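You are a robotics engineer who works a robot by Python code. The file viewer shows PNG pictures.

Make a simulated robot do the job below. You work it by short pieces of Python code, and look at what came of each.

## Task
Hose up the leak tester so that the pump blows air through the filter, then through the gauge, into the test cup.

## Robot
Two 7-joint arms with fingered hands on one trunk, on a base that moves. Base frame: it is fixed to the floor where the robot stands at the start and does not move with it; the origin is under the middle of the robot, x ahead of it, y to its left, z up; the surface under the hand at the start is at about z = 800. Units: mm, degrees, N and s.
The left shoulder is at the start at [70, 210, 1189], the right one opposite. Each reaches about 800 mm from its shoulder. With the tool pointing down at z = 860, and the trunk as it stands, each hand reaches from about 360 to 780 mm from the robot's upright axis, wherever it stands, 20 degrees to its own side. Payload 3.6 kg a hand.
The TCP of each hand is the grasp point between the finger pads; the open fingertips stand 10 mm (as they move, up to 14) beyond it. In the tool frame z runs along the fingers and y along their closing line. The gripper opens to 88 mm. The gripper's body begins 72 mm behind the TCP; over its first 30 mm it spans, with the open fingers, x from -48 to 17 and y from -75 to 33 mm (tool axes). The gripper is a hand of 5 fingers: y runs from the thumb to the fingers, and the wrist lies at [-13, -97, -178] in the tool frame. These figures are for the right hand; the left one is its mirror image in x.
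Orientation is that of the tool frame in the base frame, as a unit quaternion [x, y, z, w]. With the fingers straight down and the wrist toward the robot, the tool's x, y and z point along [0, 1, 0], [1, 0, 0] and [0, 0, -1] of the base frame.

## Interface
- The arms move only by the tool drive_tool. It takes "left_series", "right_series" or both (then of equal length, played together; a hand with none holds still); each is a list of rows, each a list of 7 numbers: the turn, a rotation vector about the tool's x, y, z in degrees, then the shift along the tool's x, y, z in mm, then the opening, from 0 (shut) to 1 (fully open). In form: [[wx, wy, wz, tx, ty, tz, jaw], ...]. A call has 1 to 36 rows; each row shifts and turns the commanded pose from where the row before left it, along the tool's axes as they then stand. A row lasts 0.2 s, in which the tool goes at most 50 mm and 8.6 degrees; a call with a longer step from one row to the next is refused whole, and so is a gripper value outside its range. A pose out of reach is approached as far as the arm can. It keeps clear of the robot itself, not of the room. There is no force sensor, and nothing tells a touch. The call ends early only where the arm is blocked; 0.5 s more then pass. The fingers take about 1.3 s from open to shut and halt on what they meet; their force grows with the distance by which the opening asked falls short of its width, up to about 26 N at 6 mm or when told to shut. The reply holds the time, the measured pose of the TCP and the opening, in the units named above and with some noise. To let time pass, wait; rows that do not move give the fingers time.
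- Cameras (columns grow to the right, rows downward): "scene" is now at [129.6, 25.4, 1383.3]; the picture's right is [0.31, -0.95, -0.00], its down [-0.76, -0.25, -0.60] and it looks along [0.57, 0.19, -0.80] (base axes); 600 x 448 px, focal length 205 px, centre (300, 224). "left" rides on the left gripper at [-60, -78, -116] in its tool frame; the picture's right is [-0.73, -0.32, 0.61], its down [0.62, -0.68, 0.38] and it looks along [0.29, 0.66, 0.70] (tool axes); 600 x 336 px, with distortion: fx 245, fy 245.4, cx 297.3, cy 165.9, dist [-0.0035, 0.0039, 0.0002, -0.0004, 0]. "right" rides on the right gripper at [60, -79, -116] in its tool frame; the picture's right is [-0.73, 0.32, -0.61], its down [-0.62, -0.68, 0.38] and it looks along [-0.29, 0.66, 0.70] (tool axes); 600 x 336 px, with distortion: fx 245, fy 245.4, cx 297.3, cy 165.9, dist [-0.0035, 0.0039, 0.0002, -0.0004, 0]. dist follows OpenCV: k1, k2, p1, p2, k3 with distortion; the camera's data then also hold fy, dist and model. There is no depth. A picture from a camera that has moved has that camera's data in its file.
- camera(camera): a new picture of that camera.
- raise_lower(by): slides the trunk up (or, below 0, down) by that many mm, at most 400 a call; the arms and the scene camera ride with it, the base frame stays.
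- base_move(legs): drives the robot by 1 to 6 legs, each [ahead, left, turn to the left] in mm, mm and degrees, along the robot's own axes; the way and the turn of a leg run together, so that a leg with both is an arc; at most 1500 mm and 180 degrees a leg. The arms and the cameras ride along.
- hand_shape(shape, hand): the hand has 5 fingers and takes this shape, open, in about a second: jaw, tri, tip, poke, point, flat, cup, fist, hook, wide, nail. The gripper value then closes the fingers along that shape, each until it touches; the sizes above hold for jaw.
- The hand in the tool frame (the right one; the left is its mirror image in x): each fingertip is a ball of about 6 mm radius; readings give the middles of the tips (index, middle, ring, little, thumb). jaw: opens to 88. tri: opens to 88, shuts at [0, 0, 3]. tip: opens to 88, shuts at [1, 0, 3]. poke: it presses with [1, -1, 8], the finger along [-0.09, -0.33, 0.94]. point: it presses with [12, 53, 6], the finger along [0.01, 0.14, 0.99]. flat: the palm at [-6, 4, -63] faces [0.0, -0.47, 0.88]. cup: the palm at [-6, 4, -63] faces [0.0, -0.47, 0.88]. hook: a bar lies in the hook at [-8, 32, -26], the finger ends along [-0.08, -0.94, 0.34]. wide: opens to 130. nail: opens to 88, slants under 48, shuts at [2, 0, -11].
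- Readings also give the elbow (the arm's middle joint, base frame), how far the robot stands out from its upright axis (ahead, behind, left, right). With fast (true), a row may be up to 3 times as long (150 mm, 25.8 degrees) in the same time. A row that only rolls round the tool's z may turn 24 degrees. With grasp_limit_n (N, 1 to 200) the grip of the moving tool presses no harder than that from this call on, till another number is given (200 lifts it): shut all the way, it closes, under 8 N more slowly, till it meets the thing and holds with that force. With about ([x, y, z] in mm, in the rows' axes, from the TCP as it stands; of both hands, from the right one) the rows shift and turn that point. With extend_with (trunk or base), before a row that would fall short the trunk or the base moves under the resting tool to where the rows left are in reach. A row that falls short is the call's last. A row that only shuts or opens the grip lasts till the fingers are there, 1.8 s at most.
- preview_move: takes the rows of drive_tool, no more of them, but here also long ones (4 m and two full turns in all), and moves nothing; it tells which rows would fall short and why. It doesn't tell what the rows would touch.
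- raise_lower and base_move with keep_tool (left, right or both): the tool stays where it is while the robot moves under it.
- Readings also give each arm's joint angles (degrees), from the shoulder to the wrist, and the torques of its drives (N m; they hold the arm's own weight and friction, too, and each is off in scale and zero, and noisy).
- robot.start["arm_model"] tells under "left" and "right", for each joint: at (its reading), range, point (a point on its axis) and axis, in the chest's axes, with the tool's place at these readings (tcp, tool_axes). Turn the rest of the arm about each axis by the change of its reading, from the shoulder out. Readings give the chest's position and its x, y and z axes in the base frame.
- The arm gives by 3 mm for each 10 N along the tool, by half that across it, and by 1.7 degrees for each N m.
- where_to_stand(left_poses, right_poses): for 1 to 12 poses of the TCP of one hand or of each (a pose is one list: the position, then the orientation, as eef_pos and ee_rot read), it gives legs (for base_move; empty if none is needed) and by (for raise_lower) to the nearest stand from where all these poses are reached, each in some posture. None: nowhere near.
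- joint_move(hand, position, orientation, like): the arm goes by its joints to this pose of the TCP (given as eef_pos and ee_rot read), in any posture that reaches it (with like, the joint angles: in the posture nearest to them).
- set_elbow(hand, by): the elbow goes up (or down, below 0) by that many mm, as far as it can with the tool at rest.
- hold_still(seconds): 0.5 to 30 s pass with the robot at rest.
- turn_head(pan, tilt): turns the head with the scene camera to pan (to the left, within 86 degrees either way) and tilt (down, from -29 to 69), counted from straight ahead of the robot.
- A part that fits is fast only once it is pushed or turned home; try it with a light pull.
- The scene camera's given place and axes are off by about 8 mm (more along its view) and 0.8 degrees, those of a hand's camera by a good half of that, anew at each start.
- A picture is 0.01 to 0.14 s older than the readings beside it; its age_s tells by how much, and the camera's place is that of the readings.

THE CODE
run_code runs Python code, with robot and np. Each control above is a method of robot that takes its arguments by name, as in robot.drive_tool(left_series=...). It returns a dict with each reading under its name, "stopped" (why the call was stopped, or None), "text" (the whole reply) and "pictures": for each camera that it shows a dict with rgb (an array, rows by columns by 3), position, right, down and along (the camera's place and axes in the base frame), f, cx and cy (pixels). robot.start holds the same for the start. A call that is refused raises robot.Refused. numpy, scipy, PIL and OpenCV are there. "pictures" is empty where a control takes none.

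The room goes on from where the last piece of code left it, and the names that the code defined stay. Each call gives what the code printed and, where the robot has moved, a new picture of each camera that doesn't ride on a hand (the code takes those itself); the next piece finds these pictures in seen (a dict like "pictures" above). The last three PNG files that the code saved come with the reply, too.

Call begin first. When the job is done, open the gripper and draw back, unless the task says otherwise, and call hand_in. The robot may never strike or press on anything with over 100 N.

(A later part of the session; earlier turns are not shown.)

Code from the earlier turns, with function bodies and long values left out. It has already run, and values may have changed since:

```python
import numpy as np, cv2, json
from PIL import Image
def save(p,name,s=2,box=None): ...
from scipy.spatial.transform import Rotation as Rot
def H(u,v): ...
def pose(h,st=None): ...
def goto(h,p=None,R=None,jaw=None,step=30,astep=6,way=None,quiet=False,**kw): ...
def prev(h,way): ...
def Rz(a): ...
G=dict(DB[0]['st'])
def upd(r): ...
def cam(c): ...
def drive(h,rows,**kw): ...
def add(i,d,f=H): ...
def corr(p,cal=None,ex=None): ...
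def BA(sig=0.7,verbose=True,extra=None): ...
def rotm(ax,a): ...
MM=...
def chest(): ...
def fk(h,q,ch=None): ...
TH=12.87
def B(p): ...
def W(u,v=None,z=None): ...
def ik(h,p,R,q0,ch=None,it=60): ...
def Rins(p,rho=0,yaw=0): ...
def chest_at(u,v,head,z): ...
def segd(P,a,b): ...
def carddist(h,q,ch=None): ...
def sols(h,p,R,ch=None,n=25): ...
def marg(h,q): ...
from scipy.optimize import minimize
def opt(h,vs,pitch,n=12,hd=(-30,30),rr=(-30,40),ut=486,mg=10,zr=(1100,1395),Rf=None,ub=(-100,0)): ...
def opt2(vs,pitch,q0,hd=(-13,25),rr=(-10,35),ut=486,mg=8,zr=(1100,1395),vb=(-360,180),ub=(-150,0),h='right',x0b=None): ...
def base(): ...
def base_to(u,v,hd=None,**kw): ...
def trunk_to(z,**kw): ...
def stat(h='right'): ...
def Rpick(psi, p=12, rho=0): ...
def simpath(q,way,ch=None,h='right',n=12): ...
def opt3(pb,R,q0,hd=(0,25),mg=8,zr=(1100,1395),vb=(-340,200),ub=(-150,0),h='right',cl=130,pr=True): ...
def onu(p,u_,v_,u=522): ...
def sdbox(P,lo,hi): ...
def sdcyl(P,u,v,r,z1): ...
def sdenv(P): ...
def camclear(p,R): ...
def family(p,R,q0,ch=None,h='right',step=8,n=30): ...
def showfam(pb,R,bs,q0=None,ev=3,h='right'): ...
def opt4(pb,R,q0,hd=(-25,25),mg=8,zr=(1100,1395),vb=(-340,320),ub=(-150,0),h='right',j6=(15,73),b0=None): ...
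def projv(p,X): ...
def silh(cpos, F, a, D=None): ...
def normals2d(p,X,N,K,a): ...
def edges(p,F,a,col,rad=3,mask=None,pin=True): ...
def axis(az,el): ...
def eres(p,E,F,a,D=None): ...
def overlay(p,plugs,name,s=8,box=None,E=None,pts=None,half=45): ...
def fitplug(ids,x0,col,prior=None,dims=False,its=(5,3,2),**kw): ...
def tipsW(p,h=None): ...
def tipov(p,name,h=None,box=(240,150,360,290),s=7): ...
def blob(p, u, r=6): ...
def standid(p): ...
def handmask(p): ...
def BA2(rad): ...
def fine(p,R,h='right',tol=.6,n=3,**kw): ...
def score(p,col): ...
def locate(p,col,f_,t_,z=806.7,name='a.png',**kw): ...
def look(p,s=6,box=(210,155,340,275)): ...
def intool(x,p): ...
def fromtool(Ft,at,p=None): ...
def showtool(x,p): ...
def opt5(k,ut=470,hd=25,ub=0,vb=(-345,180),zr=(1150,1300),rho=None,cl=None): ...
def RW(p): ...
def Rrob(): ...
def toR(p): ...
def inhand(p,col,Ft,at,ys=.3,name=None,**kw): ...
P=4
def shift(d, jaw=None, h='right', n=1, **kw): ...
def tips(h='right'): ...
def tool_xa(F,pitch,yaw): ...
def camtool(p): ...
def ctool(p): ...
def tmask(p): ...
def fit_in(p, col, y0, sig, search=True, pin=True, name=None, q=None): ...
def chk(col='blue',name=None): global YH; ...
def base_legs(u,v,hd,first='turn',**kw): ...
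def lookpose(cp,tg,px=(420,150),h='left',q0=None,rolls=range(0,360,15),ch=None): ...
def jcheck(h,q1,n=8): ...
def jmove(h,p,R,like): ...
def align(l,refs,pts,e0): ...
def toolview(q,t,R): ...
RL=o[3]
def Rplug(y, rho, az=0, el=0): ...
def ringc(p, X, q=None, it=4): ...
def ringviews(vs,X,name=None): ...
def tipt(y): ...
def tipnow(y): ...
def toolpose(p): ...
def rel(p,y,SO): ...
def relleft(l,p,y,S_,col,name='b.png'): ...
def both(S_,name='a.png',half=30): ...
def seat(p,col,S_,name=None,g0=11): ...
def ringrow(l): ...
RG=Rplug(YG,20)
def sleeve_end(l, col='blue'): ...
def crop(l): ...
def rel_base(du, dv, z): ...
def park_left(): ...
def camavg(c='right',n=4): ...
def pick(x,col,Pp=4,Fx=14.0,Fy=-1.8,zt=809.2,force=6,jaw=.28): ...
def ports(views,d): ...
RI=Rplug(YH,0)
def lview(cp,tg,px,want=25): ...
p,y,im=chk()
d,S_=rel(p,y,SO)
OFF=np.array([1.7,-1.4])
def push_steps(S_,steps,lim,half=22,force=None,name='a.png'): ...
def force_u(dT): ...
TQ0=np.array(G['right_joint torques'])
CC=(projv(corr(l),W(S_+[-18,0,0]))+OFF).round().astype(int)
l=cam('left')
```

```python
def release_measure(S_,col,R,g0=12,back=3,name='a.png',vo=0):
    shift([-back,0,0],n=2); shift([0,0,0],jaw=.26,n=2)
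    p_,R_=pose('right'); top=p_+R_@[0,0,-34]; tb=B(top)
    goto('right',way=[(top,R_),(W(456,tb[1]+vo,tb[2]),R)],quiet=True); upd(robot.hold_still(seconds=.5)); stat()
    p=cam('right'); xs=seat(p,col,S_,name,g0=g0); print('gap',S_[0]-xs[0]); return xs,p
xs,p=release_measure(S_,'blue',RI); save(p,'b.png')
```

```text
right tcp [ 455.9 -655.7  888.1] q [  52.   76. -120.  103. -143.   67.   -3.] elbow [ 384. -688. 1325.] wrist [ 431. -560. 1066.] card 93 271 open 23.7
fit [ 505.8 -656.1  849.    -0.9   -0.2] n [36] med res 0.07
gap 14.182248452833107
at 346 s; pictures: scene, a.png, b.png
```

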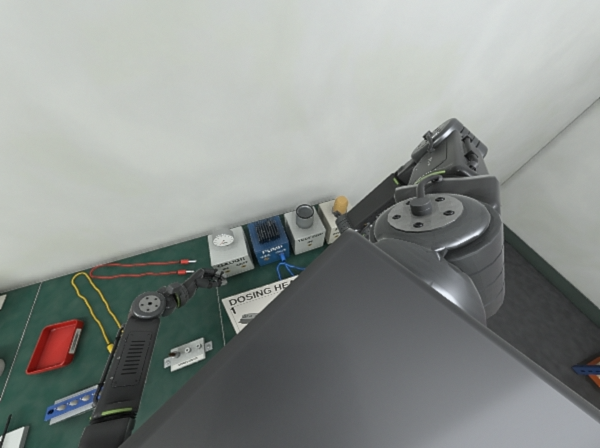

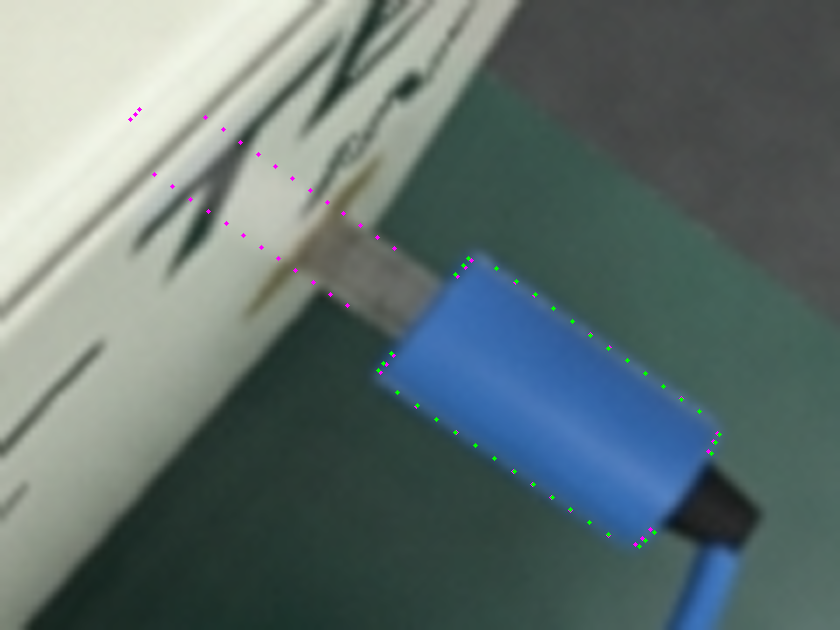

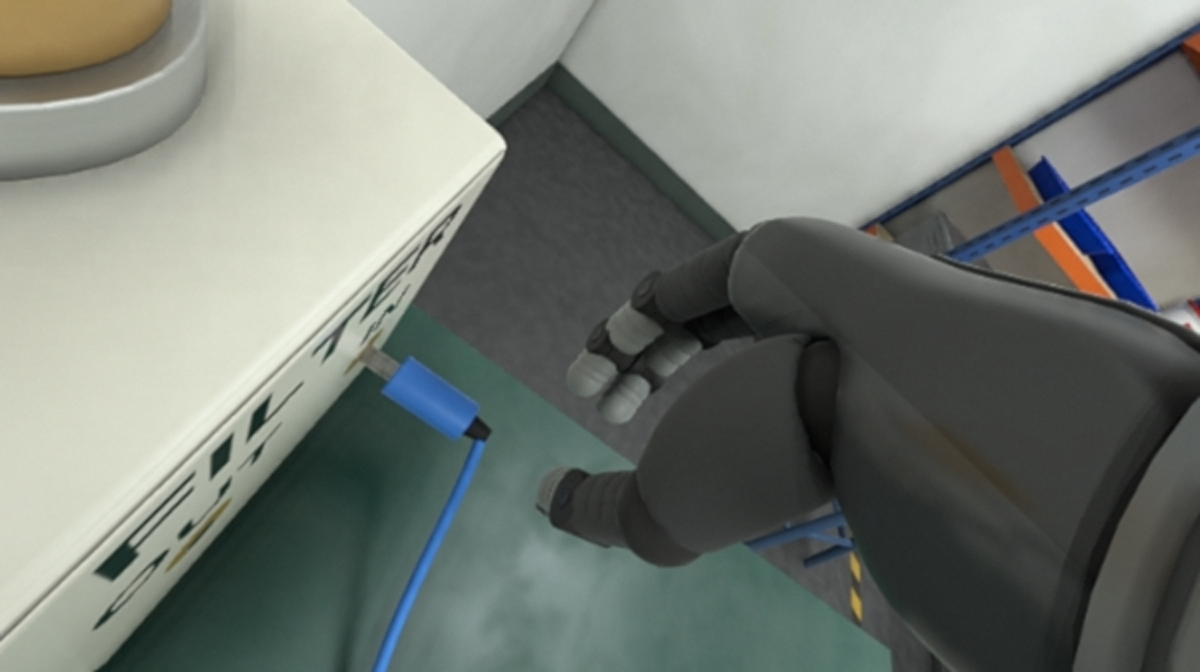

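```python
def home(xs,S_,rho,side=True,lim=17,pitch=5):
    global TQ0,RG
    RG=Rplug([0,0,0,pitch,0],rho)
    upd(robot.hand_shape(shape='tip',hand='right')); shift([0,0,0],jaw=.24)
    ub=xs[0]-27.5-7.0; Tg=W(ub,xs[1],S_[2])-RG@[0.3,-1.8,3.6]; o=W(8 if side else 0,0,0)
    goto('right',Tg+o+RG@[0,0,-30],RG,quiet=True); goto('right',Tg+o,RG,step=7,quiet=True)
    if side: shift([-8,0,0],n=3)
    upd(robot.hold_still(seconds=.5)); TQ0=np.array(G['right_joint torques']); print(B(pose('right')[0]),B(Tg)); stat()
    shift([0,0,0],jaw=0,n=2,grasp_limit_n=12); print(B(pose('right')[0]),G['right_opening'],tips())
    return push_steps(S_,[4,4,4,3,3,3,3,3,2,2,2,2],lim)
Ff=home(xs,S_,0)
```

```text
[ 470.1 -657.4  852.3] [ 470.7 -657.9  852.6]
right tcp [ 470.1 -657.4  852.3] q [  51.   70. -123.   94. -142.   62.    0.] elbow [ 399. -666. 1301.] wrist [ 440. -564. 1030.] card 97 248 open 21.6
[ 468.  -658.5  852.2] 0.0 [  4.2   1.1   3.2  -7.3  -3.2 -47.3  -1.7  -1.4   2.6]
[ 471.3 -659.7  852.4] open 0.0 [  1.2   0.1   3.2  -7.5  -0.8 -49.3  -5.5   4.4   0.4] F 4.2
[ 474.4 -661.3  853.2] open 0.0 [  1.2   0.1   3.2  -7.5  -0.8 -49.3  -5.5   4.4   0.4] F 5.9
[ 478.  -660.5  853.6] open 0.0 [  1.2   0.1   3.2  -7.5  -0.8 -49.3  -5.5   4.4   0.4] F 11.6
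[ 477.5 -660.4  853.2] open 0.0 [  1.2   0.1   3.2  -7.5  -0.8 -49.3  -5.5   4.4   0.4] F 14.3
[ 484.1 -661.7  854. ] open 0.0 [  1.2   0.1   3.2  -7.5  -0.8 -49.3  -5.5   4.4   0.4] F 13.0
[ 484.8 -660.9  853. ] open 0.0 [  1.2   0.1   3.2  -7.5  -0.8 -49.3  -5.5   4.4   0.4] F 13.1
[ 487.9 -660.3  854.3] open 0.0 [  1.2   0.1   3.2  -7.5  -0.8 -49.3  -5.5   4.4   0.4] F 13.2
[ 489.3 -662.   853.9] open 0.0 [  1.2   0.1   3.2  -7.5  -0.8 -49.3  -5.5   4.4   0.4] F 17.8
limit
at 364 s; pictures: scene, a.png
```

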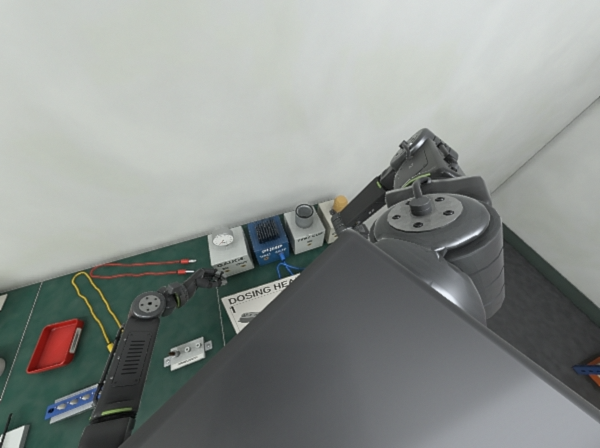

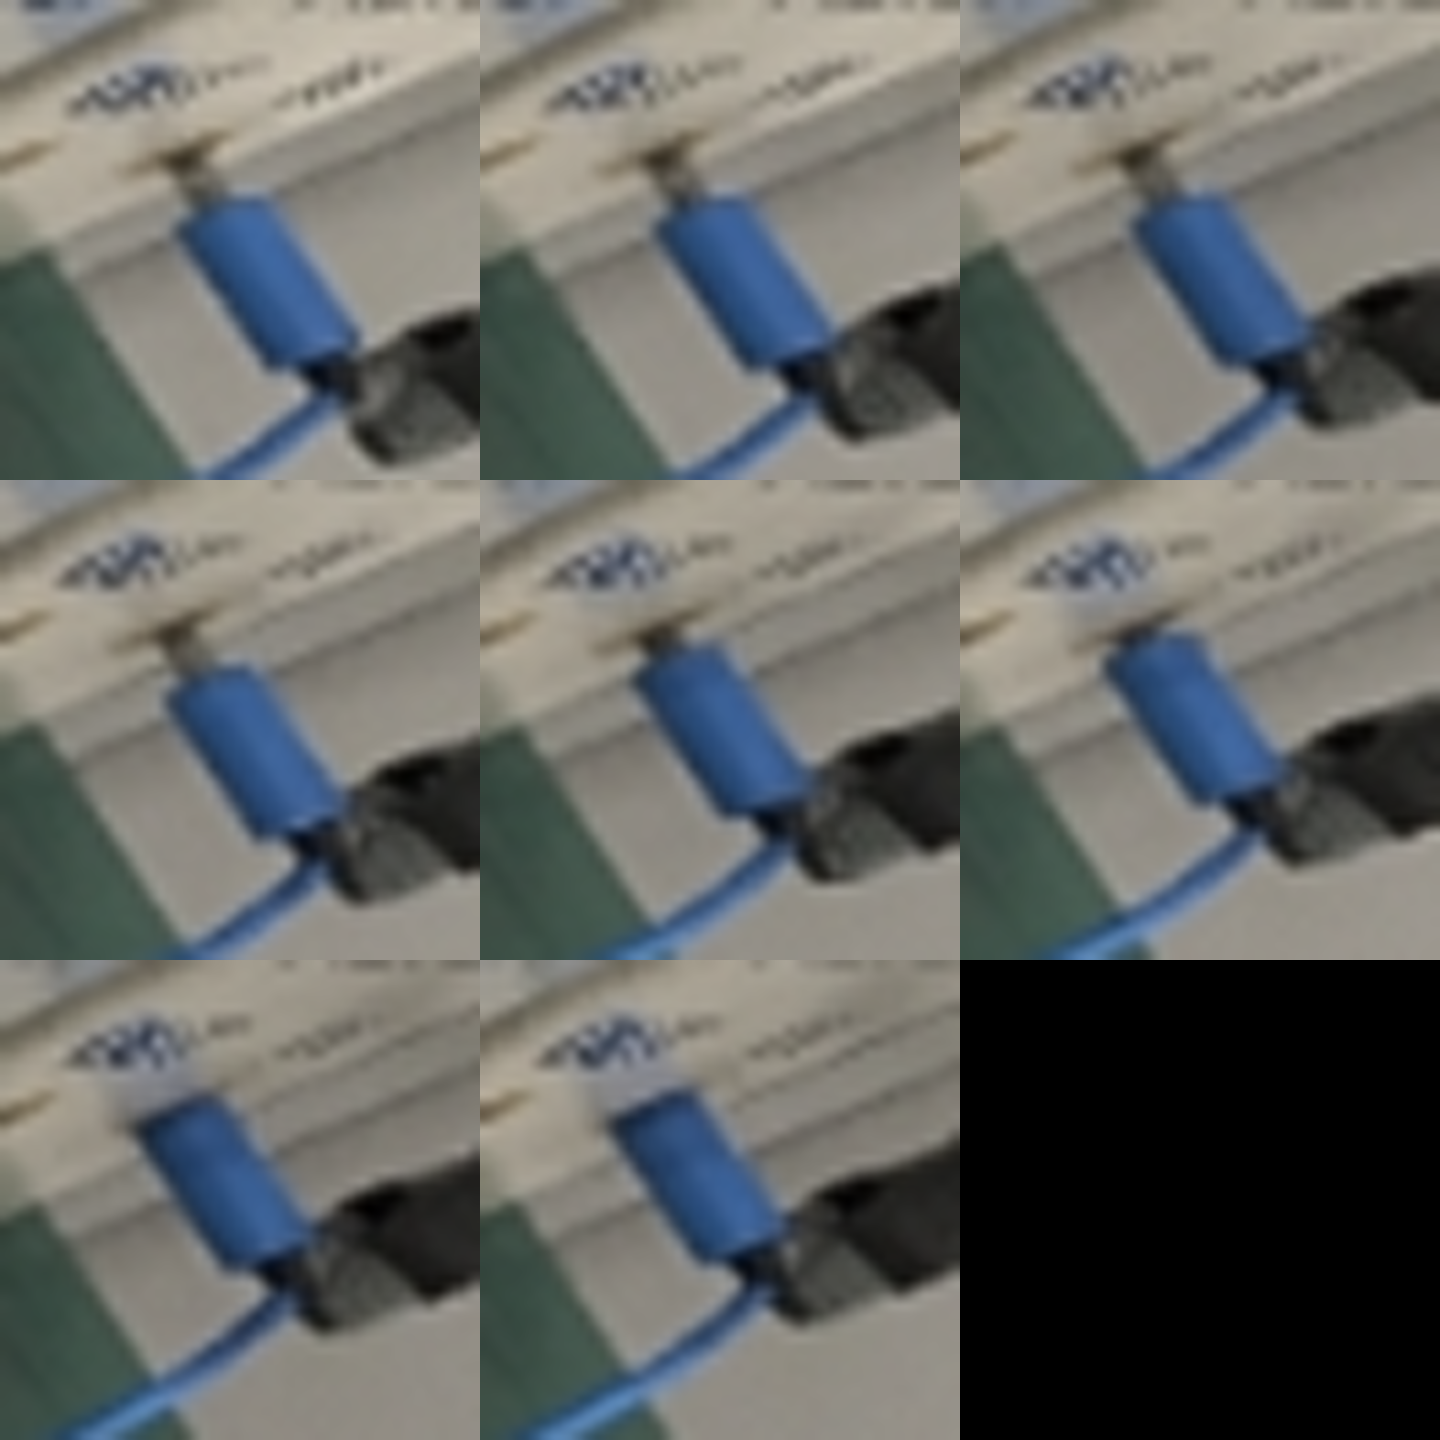

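```python
push_steps(S_,[2],25,name='c.png')
def finish(S_,col,R,back=16):
    shift([-back,0,0],n=4); print('unloaded F %.1f'%force_u(np.array(G['right_joint torques'])-TQ0)); shift([0,0,0],jaw=.25,n=2)
    p_,R_=pose('right'); top=p_+R_@[0,0,-34]; tb=B(top)
    goto('right',way=[(top,R_),(W(454,tb[1],tb[2]),R)],quiet=True); upd(robot.hold_still(seconds=1)); stat()
    p=cam('right'); xs=seat(p,col,S_,'a.png',g0=0.5); print('gap',S_[0]-xs[0]); l=cam('left'); save(l,'b.png')
finish(S_,'blue',RI)
```

```text
[ 490.6 -662.   853.9] open 0.0 [  1.8   0.7   3.1  -7.5  -0.8 -49.3  -5.5   4.4   0.4] F 19.3
unloaded F -1.9
right tcp [ 454.4 -658.2  886.7] q [  53.   76. -122.  103. -143.   67.   -2.] elbow [ 384. -688. 1325.] wrist [ 429. -562. 1064.] card 91 271 open 25.1
fit [ 519.6 -655.2  849.    -0.8    0. ] n [34] med res 0.09
gap 0.43407027079001637
at 370 s; pictures: scene, c.png, a.png, b.png
```

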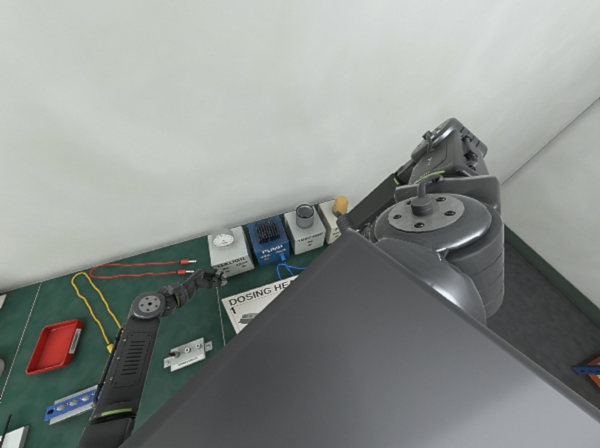

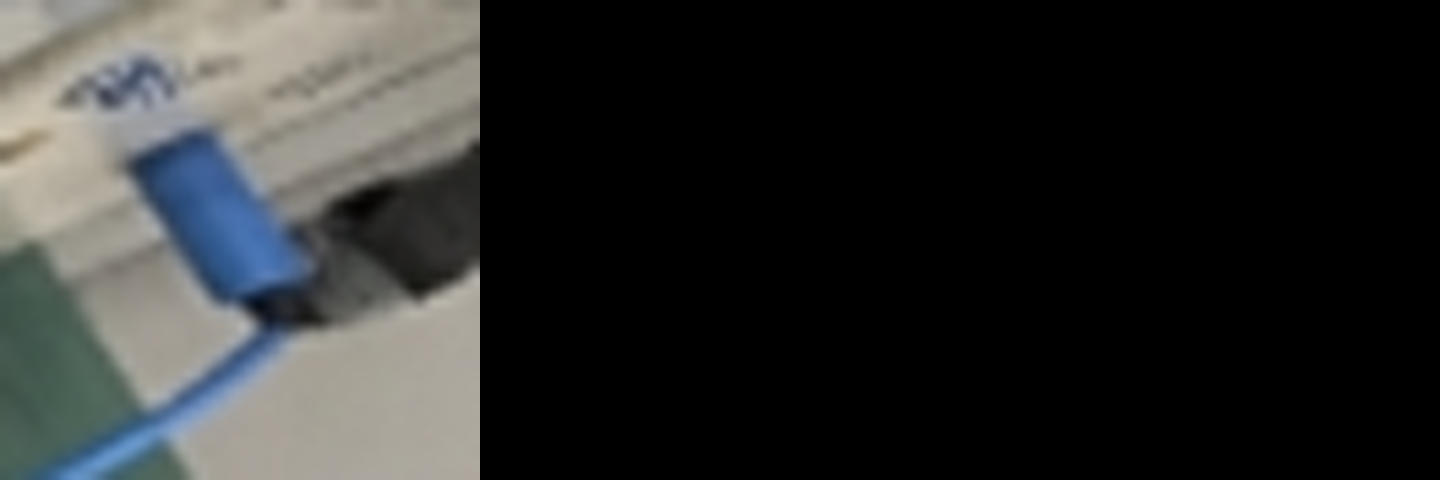

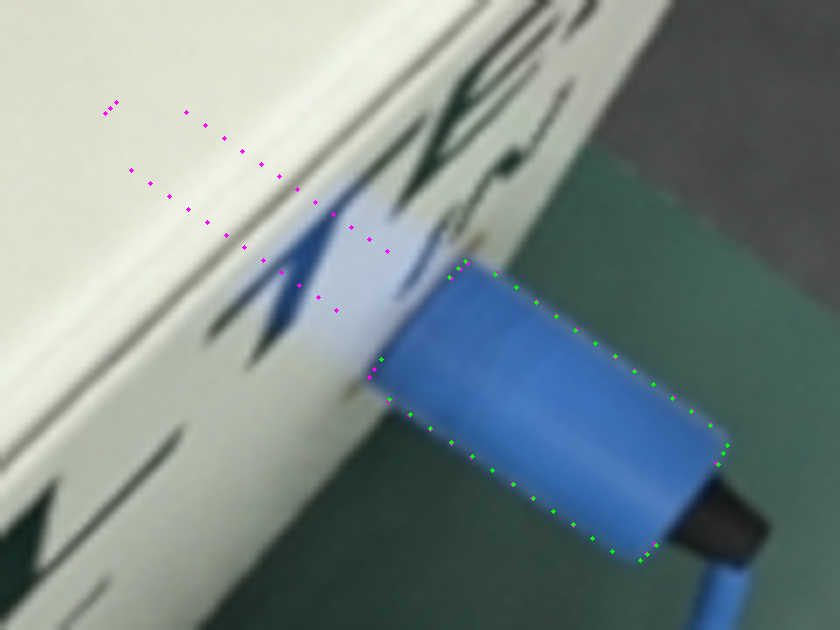

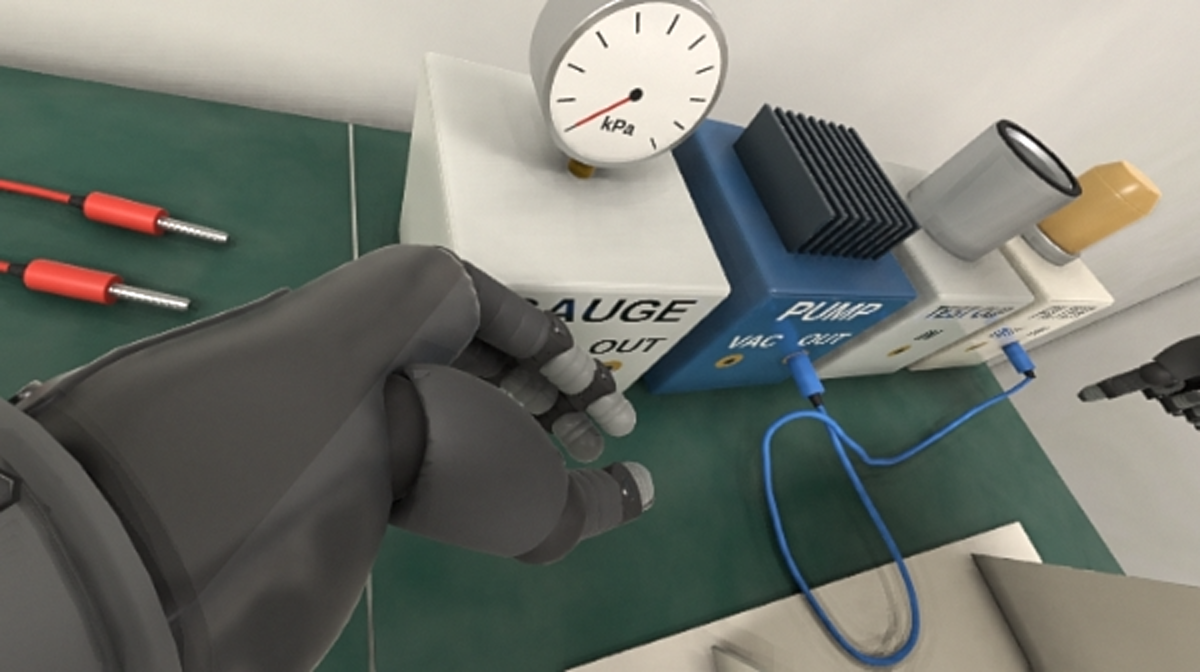

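```python
goto('right',W(458,-640,945),RI,quiet=True); goto('right',W(460,-455,975),Rins(P,20),quiet=True); stat()
park_left(); upd(robot.hand_shape(shape='tri',hand='right')); shift([0,0,0],jaw=.3)
def optm(poses,q0,hd=(-15,35),zr=(1150,1395),vb=(-300,330),ub=(-200,50),h='right',cl=110,b0=(-60,200,10,1300),j6=None):
    # one stand for several poses, joint margins as large as can be
    lo,hi=MM[h]['rng'].T; n=len(poses); lo=lo.copy(); hi=hi.copy()
    bl=np.r_[np.tile(lo,n),ub[0]/5,vb[0]/5,hd[0],zr[0]/5,-10]; bh=np.r_[np.tile(hi,n),ub[1]/5,vb[1]/5,hd[1],zr[1]/5,30]
    ch=lambda x:chest_at(x[-5]*5,x[-4]*5,TH+x[-3],x[-2]*5)
    def eq(x):
        o=[]
        for i,(pb,R) in enumerate(poses):
            p_,R_,_,_=fk(h,x[7*i:7*i+7],ch(x)); o+=[(p_-W(pb))/5,Rot.from_matrix(R@R_.T).as_rotvec(degrees=True)]
        return np.concatenate(o)
    def iq(x):
        o=[[np.hypot(x[-5]*5-195,x[-4]*5-480)-345]]
        for i in range(n):
            q=x[7*i:7*i+7]; o+=[np.array(carddist(h,q,ch(x)))-cl,q-lo-x[-1],hi-q-x[-1]]
        return np.concatenate(o)
    x0=np.clip(np.r_[np.concatenate(q0),b0[0]/5,b0[1]/5,b0[2],b0[3]/5,0],bl,bh)
    x=minimize(lambda x:-x[-1],x0,method='SLSQP',bounds=list(zip(bl,bh)),constraints=[dict(type='eq',fun=eq),dict(type='ineq',fun=iq)],options=dict(maxiter=120)).x
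    ok=np.abs(eq(x)).max()<.2 and iq(x).min()>-2
    print('ok' if ok else 'FAIL','marg %.0f'%x[-1],'base',np.array([x[-5]*5,x[-4]*5,x[-3],x[-2]*5]).round(),[x[7*i:7*i+7].round() for i in range(n)])
    return x,ok
for az in(20,0,-20,-40):
    print(az,end=' '); optm([([520,60,809],Rpick(az,P))],[[55,50,-125,80,-135,60,10]],b0=(0,250,20,1395))
for az in(150,180,210):
  for q0 in([60,40,-110,70,-140,-30,-130],[40,40,-60,70,-100,-30,-150],[30,30,-30,70,40,-30,90]):
    print(az,end=' '); optm([([430,200,809],Rpick(az,P))],[q0],b0=(-100,200,25,1300))
```

```text
right tcp [ 458.1 -456.4  974.7] q [  66.   73. -114.  127. -132.   77.    4.] elbow [ 411. -669. 1335.] wrist [ 430. -426. 1173.] card 136 280 open 25.1
left tcp [ 390.3   -1.9 1179.1] q [ 18.  49. -20. 124.  77. -61.  21.] elbow [  14.  176. 1203.] wrist [ 283.  119. 1303.] card 377 458 open 7.4
20 ok marg 30 base [-120.  266.   35. 1388.] [array([  51.,   44., -117.,   46., -120.,   51.,  -36.])]
0 ok marg 29 base [-116.  330.   35. 1385.] [array([  48.,   42., -118.,   31.,  -98.,   52.,  -41.])]
-20 ok marg 19 base [ -75.  266.   35. 1395.] [array([  51.,   33., -128.,   29.,  -79.,   62.,  -26.])]
-40 ok marg 17 base [  50.  167.   35. 1395.] [array([  59.,   35., -130.,   62.,  -79.,   64.,   15.])]
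150 ok marg 30 base [-129.  195.   31. 1369.] [array([  56.,   45., -117.,   66., -134.,   -4., -139.])]
150 ok marg 30 base [-130.  214.   35. 1373.] [array([  50.,   52., -111.,   68., -134.,   -5., -142.])]
150 ok marg 30 base [-163.  324.   24. 1394.] [array([ 34.,  39., -68.,  36., 133., -33., -85.])]
180 ok marg 30 base [  50.  -65.   35. 1297.] [array([  66.,   22., -117.,   82., -134.,   18., -142.])]
180 ok marg 30 base [  50.  -65.   35. 1297.] [array([  66.,   22., -117.,   82., -134.,   18., -142.])]
180 FAIL marg -0 base [-149. -138.   35. 1395.] [array([  42.,   -1.,  -16.,    2.,  164.,   11., -172.])]
210 ok marg 5 base [  50.  158.   35. 1395.] [array([  64.,   35., -142.,   77., -159.,  -17., -147.])]
210 ok marg 5 base [-111.  321.   35. 1395.] [array([  41.,   32., -142.,    7., -159.,  -73., -141.])]
210 ok marg 30 base [  -2.  197.   10. 1383.] [array([  50.,   16., -101.,   44.,  124.,  -51., -104.])]
at 379 s; pictures: scene
```

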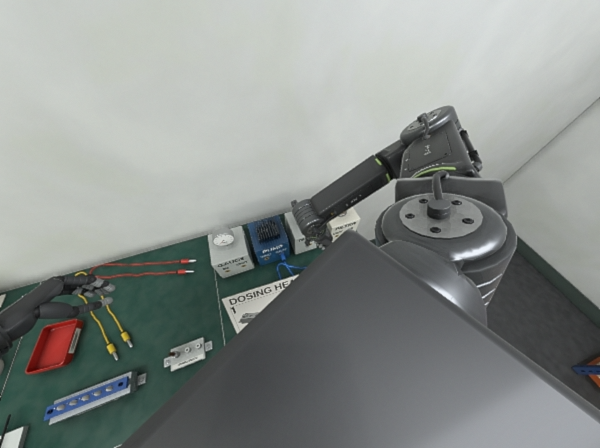

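```python
for b0 in((-60,200,20,1300),(0,250,30,1350)):
    x_,ok=optm([([643,8,809],Rpick(74,P)),([601,20,809],Rpick(74,P)),([560,70,809],Rpick(165,P)),([480,70,809],Rpick(165,P))],[[60,40,-110,60,-130,20,-90]]*2+[[56,45,-117,66,-134,-4,-139]]*2,b0=b0,hd=(0,35))
for b0 in((-60,200,20,1300),):
    x2_,ok=optm([([560,70,809],Rpick(-15,P)),([480,70,809],Rpick(-15,P))],[[51,33,-128,29,-79,62,-26]]*2,b0=(0,250,30,1395),hd=(0,35))
    x2_,ok=optm([([560,70,809],Rpick(-15,P)),([480,70,809],Rpick(-15,P))],[[51,33,-128,29,-79,62,-26]]*2,b0=(0,250,25,1395),hd=(24,26))
```

```text
ok marg 20 base [  45.  -94.   35. 1341.] [array([  64.,   27., -122.,   65., -144.,   56.,  -47.]), array([  66.,   24., -127.,   72., -144.,   61.,  -39.]), array([  67.,   31., -127.,   68., -115.,    1., -152.]), array([  40.,   39.,  -87.,   85., -144.,   24., -152.])]
ok marg 20 base [  45.  -94.   35. 1341.] [array([  64.,   27., -122.,   65., -144.,   56.,  -47.]), array([  66.,   24., -127.,   72., -144.,   61.,  -39.]), array([  67.,   31., -127.,   68., -115.,    1., -152.]), array([  40.,   39.,  -87.,   85., -144.,   24., -152.])]
ok marg 17 base [ -38.  225.   35. 1395.] [array([  53.,   28., -130.,   28.,  -82.,   64.,  -25.]), array([  58.,   40., -129.,   63.,  -99.,   63.,    1.])]
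ok marg 14 base [   3.  193.   26. 1395.] [array([  56.,   16., -133.,   31.,  -84.,   67.,  -19.]), array([  61.,   26., -132.,   63.,  -98.,   67.,    5.])]
at 379 s; pictures: none, as the robot has not moved
```

```python
def park_left():
    p_,R_=pose('left'); z=G['chest position'][2]-200; way=[(rel_base(310,380,z),Rz(base()[2]-25)@RL)]
    if p_[2]<z-60: way=[(p_+W(-20,60,min(140,z-p_[2])),R_)]+way
    goto('left',way=way,step=45,quiet=True); stat('left')
park_left()
base_legs(45,-80,33,first='move'); stat()
way=[(W(500,0,980),Rpick(30,P,15)),(W(590,30,960),Rpick(74,P))]
print(prev('right',way)[:200]); goto('right',way=way,quiet=True); stat(); trunk_to(1341)
upd(robot.turn_head(pan=-25,tilt=50))
a=cam('right'); save(a,'a.png')
```

```text
left tcp [ 360.8   92.7 1189.7] q [ 10.  58.  -6. 116.  96. -62.   4.] elbow [ -31.  195. 1238.] wrist [ 251.  211. 1314.] card 463 470 open 7.4
base [ 46.1 -81.4  33. ] None t 383.7
right tcp [ 476.3 -188.6  973.5] q [  66.   73. -114.  127. -132.   77.    4.] elbow [ 460. -406. 1336.] wrist [ 443. -163. 1173.] card 139 286 open 27.0
every row is in reach
right fingertips at the last pose, as now bent (base frame): [[588.0, 167.0, 958.0], [587.0, 152.0, 957.0], [561.0, 137.0, 1005.0], [560.0, 127.0, 1010.0], [549.0, 162.0, 958.0]]
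right tcp [589.8  31.8 960.6] q [  86.   26. -137.   94. -135.   67.  -34.] elbow [ 520. -159. 1356.] wrist [ 488.   33. 1138.] card 245 306 open 27.0
chest [65.9, -66.7, 1339.2] None
at 390 s; pictures: scene, a.png
```

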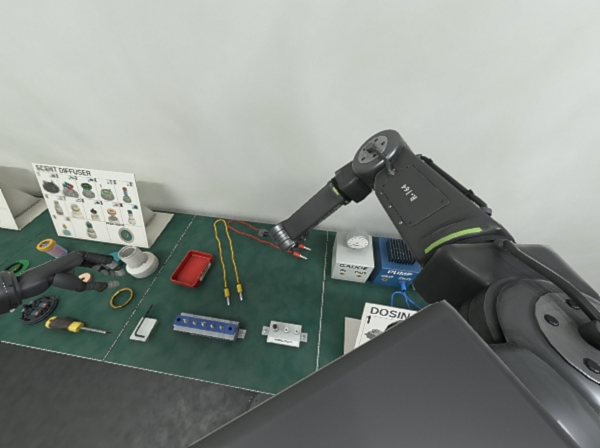

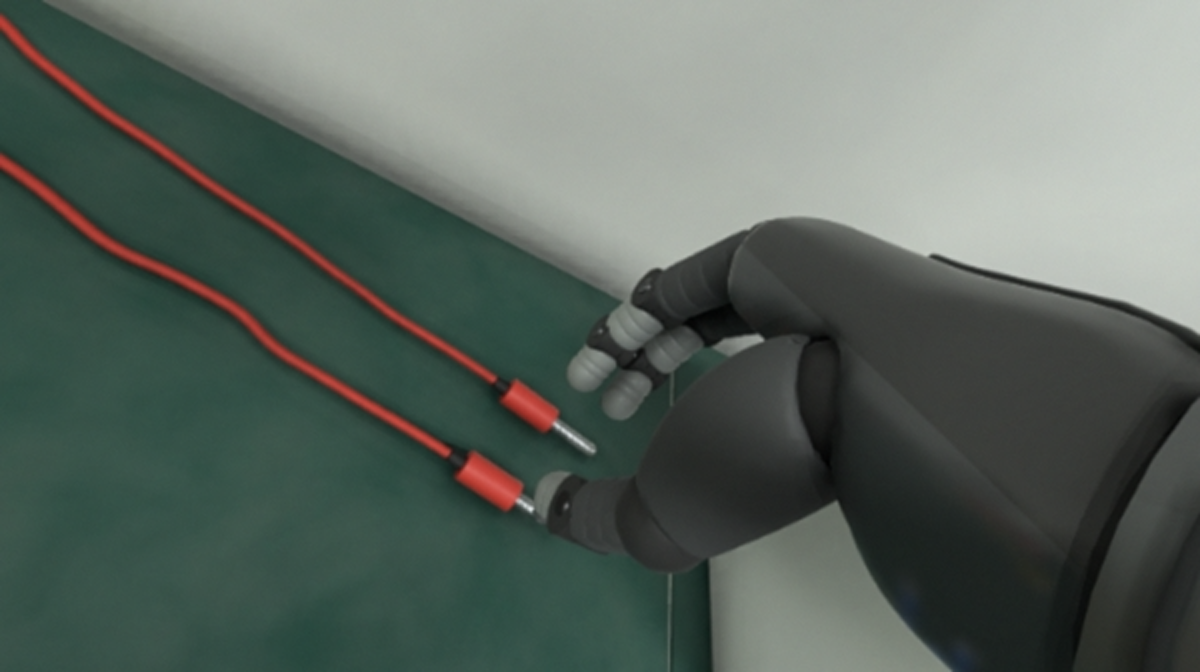

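```python
xr1=locate(a,'red',H(554,424),H(595,451),name=None); xr2=locate(a,'red',H(518,499),H(562,527),name=None)
def pick_rev(x,col,jaw=.28):
    a_=B(axis(x[3],0)); T=x[:3]-13.75*a_; Rg=Rpick(x[3]+180,P)
    goto('right',W(T[0],T[1],850),Rg,jaw=jaw,quiet=True); goto('right',W(T[0],T[1],817),Rg,step=10,quiet=True); upd(robot.hold_still(seconds=.5)); stat()
    c=cam('right'); x,E=fitplug([c['id']],x,col,prior=lambda y:[(y[2]-806.7)/.1,y[4]/.2],mask=tmask(c),its=(5,3,2),pin=False)
    im=overlay(corr(c),[(W(x[:3]),axis(*x[3:5]))],None,6,(210,155,340,275),E=E[0])
    if len(E[0])<14: Image.fromarray(im).save('a.png'); raise Exception('poor fit')
    t,R=toolpose(c); C=W(x[:3])-13.75*axis(x[3],0); print('centre in tool',R.T@(C-t))
    tn=C-R@[0.3,-1.2,0]; tn[2]=t[2]; shift(B(tn-t)); shift([0,0,809.3-t[2]],n=3); print('down',B(pose('right')[0]))
    shift([0,0,0],jaw=0,n=2,grasp_limit_n=6); print(G['right_opening'],tips())
    shift([0,0,14],n=3); print(G['right_opening'],tips()); Image.fromarray(np.hstack([im,look(cam('right'))])).save('a.png')
pick_rev(xr2,'red')
way=[(W(560,30,835),Rpick(90,P)),(W(470,30,835),Rpick(130,P)),(W(420,15,830),Rpick(165,P)),(W(452,8,812),Rpick(165,P))]
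o_,ok=simpath(np.array(G['right_joint angles']),way); print(ok,[q.round() for q in o_[11::12]],min(min(carddist('right',q)) for q in o_)); print(prev('right',way)[:300])
```

```text
fit [ 638.3   -8.   806.7 -106.     0. ] n [50] med res 0.10
fit [ 596.     4.5  806.7 -106.1    0. ] n [43] med res 0.11
right tcp [600.9  19.3 817. ] q [  70.   24. -131.   77. -143.   61.  -36.] elbow [ 501. -161. 1225.] wrist [500.  22. 996.] card 183 200 open 25.8
fit [ 595.7    6.7  806.7 -107.8    0. ] n [22] med res 0.09
centre in tool [-0.4 -1.4 10.9]
down [601.1  18.4 809.4]
11.0 [  7.4  10.9   2.   -7.   11.3   3.1   0.4 -11.5   2.1]
10.7 [  7.1  10.5   4.2  -7.   11.3   3.1  -0.4 -12.1   0.8]
False [array([  74.,   26., -135.,   89., -153.,   60.,  -38.])] 152.76421030515257
right hand would fall short: row 2, 3, 4 (row 2: joint 3, 5 at its end (1 is at the shoulder); short by 52.0 mm and 23.0 degrees; another posture of the arm reaches the last pose; with extend_with the robot looks for a place from which the rows are in reach)
right fingertips at the last pose, as now
at 398 s; pictures: scene, a.png
```

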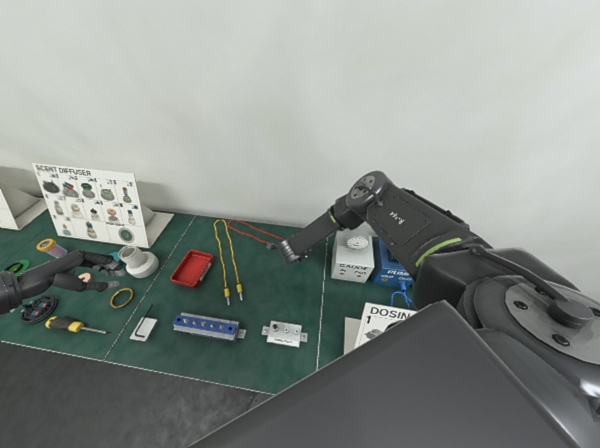

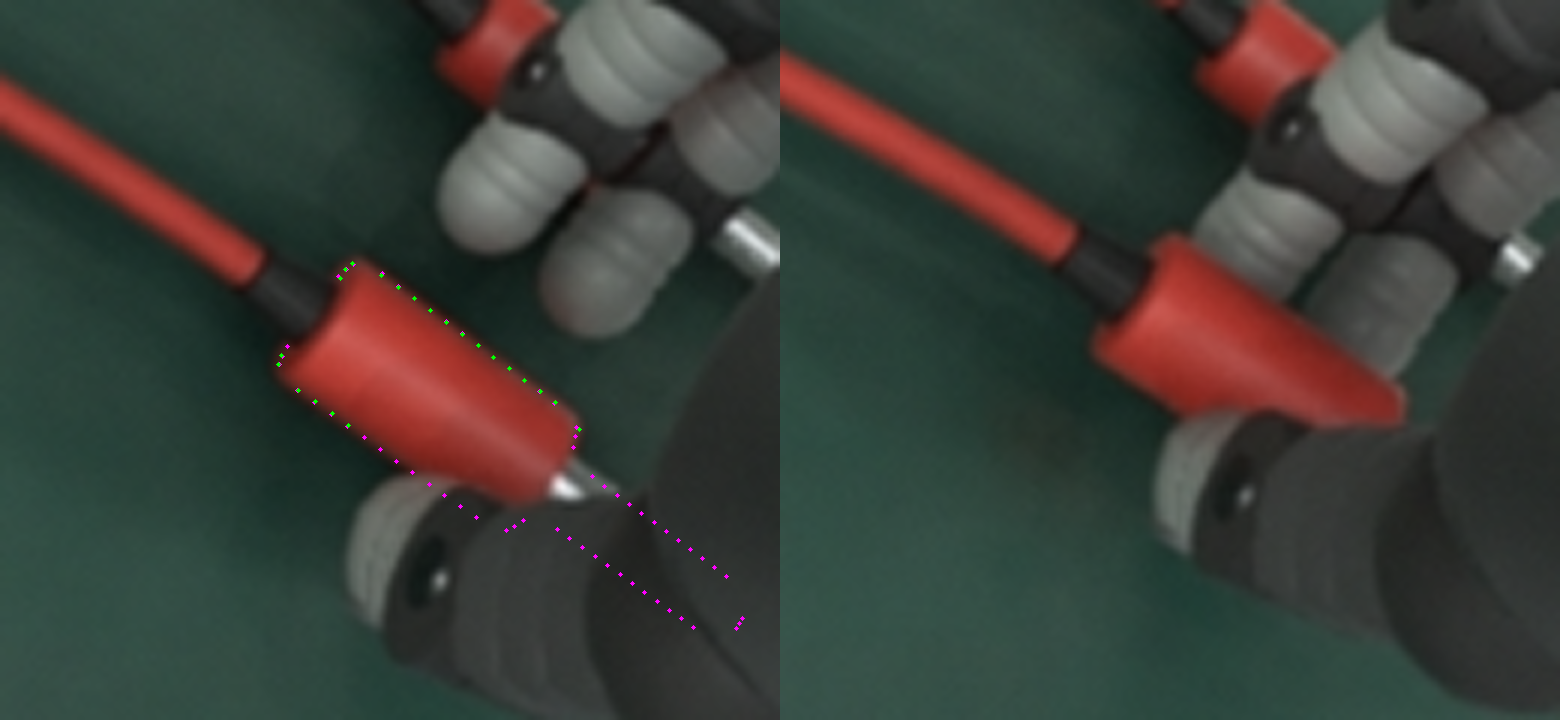

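```python
qs=np.array(G['right_joint angles'])
for pb,az in(([480,30,850],165),([480,30,850],155),([450,10,812],160)):
    f=family(W(pb),Rpick(az,P),[40,39,-87,85,-144,24,-152])
    print(pb,az); 
    for q in f[::3]: print('   ',q.round(),B(fk('right',q)[2][3]).round(),'card %.0f'%min(carddist('right',q)))
```

```text
[480, 30, 850] 165
    [  63.   47. -117.   99. -164.   20. -117.] [ 499. -285. 1225.] card 140
    [  55.   49. -105.   99. -153.   22. -133.] [ 485. -301. 1206.] card 134
    [  45.   50.  -92.   99. -145.   25. -147.] [ 468. -317. 1184.] card 126
    [  34.   49.  -77.   99. -140.   30. -160.] [ 445. -329. 1159.] card 115
[480, 30, 850] 155
    [  47.   50.  -97.  102. -163.   30. -122.] [ 472. -313. 1188.] card 117
    [  36.   50.  -82.  102. -157.   33. -135.] [ 449. -327. 1163.] card 107
    [  25.   47.  -66.  102. -152.   37. -148.] [ 422. -336. 1138.] card 93
    [  14.   43.  -51.  102. -150.   41. -161.] [ 388. -339. 1110.] card 59
[450, 10, 812] 160
    [  31.   49.  -83.   99. -162.   27. -136.] [ 435. -333. 1150.] card 89
    [  21.   47.  -69.   99. -155.   30. -151.] [ 409. -344. 1130.] card 74
    [  11.   44.  -55.   99. -150.   34. -165.] [ 378. -349. 1108.] card 46
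at 398 s; pictures: none, as the robot has not moved
```

```python
def jway(q0,q1,n=8,h='right'):
    return [fk(h,q0+(q1-q0)*t)[:2] for t in np.linspace(0,1,n+1)[1:]]
qa=ik('right',W(595,25,865),Rpick(76,P),qs)
for pb in([530,90,865],[510,60,865]):
  f=family(W(pb),Rpick(165,P),[67,31,-127,68,-115,1,-152])
  for q in f[::2]:
    if marg('right',q)<10 or q[2]>-95: continue
    way=[(W(595,25,865),Rpick(76,P))]+jway(qa,q,6)+[(W(pb[0],pb[1],811),Rpick(165,P))]
    print(pb,q.round(),'card %.0f'%min(carddist('right',q)),'minz %.0f'%min(w[0][2] for w in way[:-1]),prev('right',way)[:140].split('\n')[0])
```

```text
[530, 90, 865] [  76.   34. -128.   86. -152.   11. -113.] card 199 minz 852 every row is in reach
[530, 90, 865] [  73.   36. -124.   86. -144.   13. -125.] card 195 minz 849 every row is in reach
[530, 90, 865] [  69.   37. -117.   86. -136.   15. -136.] card 190 minz 846 every row is in reach
[530, 90, 865] [  64.   39. -109.   86. -130.   19. -147.] card 182 minz 844 every row is in reach
[530, 90, 865] [  58.   40. -100.   86. -127.   23. -156.] card 172 minz 842 every row is in reach
[510, 60, 865] [  70.   42. -120.   93. -152.   17. -122.] card 173 minz 848 every row is in reach
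[510, 60, 865] [  65.   44. -113.   93. -145.   19. -133.] card 168 minz 845 every row is in reach
[510, 60, 865] [  59.   45. -105.   93. -139.   21. -144.] card 162 minz 842 every row is in reach
[510, 60, 865] [  53.   46.  -95.   93. -135.   25. -153.] card 154 minz 839 every row is in reach
at 398 s; pictures: scene
```

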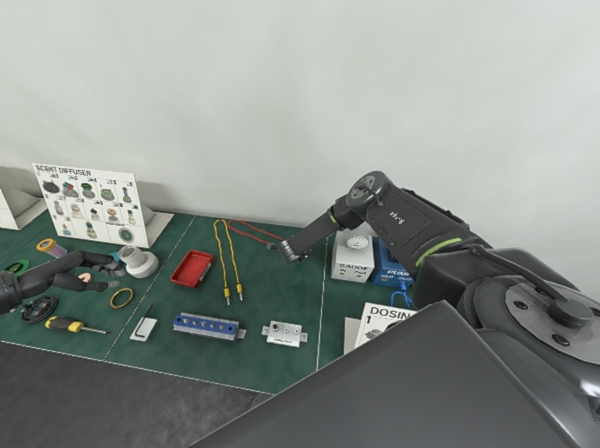

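```python
def turn_and_lay(pb_turn,pb_lay,az=165):
    qs=np.array(G['right_joint angles']); p0=B(pose('right')[0]); s=(W(p0[0]-5,p0[1]+5,862),Rpick(76,P)); qa=ik('right',*s,qs)
    f=[q for q in family(W(pb_turn),Rpick(az,P),[67,31,-127,68,-115,1,-152]) if marg('right',q)>10 and q[2]<-95]
    f.sort(key=lambda q:-marg('right',q))
    for q in f:
        way=[s]+jway(qa,q,6)+[(W(pb_lay[0]-12,pb_lay[1]+3,835),Rpick(az,P)),(W(pb_lay[0],pb_lay[1],815),Rpick(az,P))]
        t=prev('right',way)
        if 'every row' in t: break
    else: print('no way',t); return
    print(q.round(),[B(w[0]).round() for w in way])
    goto('right',way=way[:-2],step=15,astep=4); stat(); print(tips())
    goto('right',way=way[-2:],step=10,astep=4); stat(); upd(robot.hold_still(seconds=.5))
    shift([0,0,810-pose('right')[0][2]],n=2); shift([0,0,0],jaw=.28,n=2); shift([0,0,45],n=3); upd(robot.hold_still(seconds=.5))
    c=cam('right'); save(c,'a.png'); return c
c=turn_and_lay([510,100,862],[505,100])
```

```text
[  61.   38. -105.   88. -137.   22. -143.] [array([595.,  24., 862.]), array([566.,  36., 849.]), array([543.,  49., 842.]), array([525.,  62., 841.]), array([513.,  74., 844.]), array([508.,  87., 851.]), array([510., 100., 862.]), array([493., 103., 835.]), array([505., 100., 815.])]
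right at [475.1 213.5 864. ] err [0.2 2.4 2. ] ang 0.3 open 11.8 q [68.6, 36.5, -117.5, 88.8, -146.9, 18.0, -125.2]
right tcp [510.7 102.3 864. ] q [  69.   36. -118.   89. -147.   18. -125.] elbow [ 509. -222. 1232.] wrist [ 507.   -1. 1041.] card 181 208 open 11.8
[  7.6  10.8   3.   -7.   11.3   3.1  -0.4 -12.1   0.8]
right at [470.  207.  815.1] err [-0.  -3.   0.1] ang 0.2 open 11.8 q [59.1, 33.6, -112.1, 79.8, -148.2, 15.1, -129.8]
right tcp [504.3  97.1 815.1] q [  59.   34. -112.   80. -148.   15. -130.] elbow [ 490. -217. 1191.] wrist [501.  -3. 992.] card 155 175 open 11.8
at 411 s; pictures: scene, a.png
```

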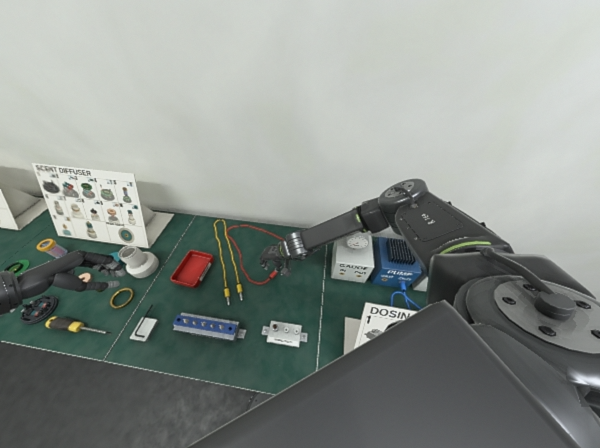

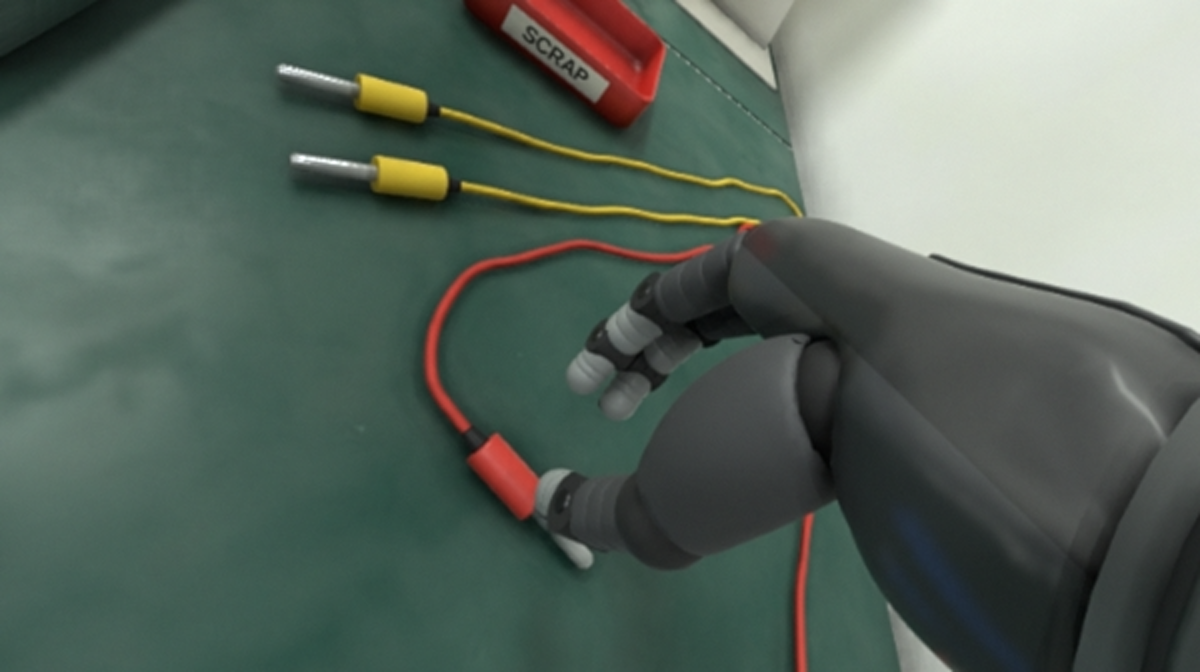

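```python
xr2=locate(c,'red',H(535,507),H(588,565),name='b.png')
qs=np.array(G['right_joint angles']); f=family(W(630,15,880),Rpick(74,P),[64,27,-122,65,-144,56,-47]); f.sort(key=lambda q:-marg('right',q))
way=jway(qs,f[0],6); print([B(w[0]).round() for w in way]); t=prev('right',way); print(t[:150])
if 'every row' in t:
    goto('right',way=way,step=25,astep=6); stat(); upd(robot.hold_still(seconds=.5)); a=cam('right'); save(a,'a.png')
```

```text
fit [515.4  87.7 806.7 -29.9   0. ] n [48] med res 0.09
[array([518.,  86., 851.]), array([535.,  73., 849.]), array([556.,  59., 851.]), array([579.,  46., 856.]), array([604.,  31., 866.]), array([630.,  15., 880.])]
every row is in reach
right fingertips at the last pose, as now bent (base frame): [[629.0, 160.0, 876.0], [628.0, 146.0, 876.0], [602.0, 131.0, 925.0
right at [609.  153.7 880.6] err [-1.8 -1.2  0.6] ang 0.3 open 25.0 q [62.2, 37.4, -102.5, 85.8, -151.0, 73.0, -56.8]
right tcp [627.9  14.2 880.6] q [  62.   37. -102.   86. -151.   73.  -57.] elbow [ 501. -231. 1212.] wrist [ 527.   16. 1058.] card 184 192 open 25.0
at 415 s; pictures: scene, b.png, a.png
```

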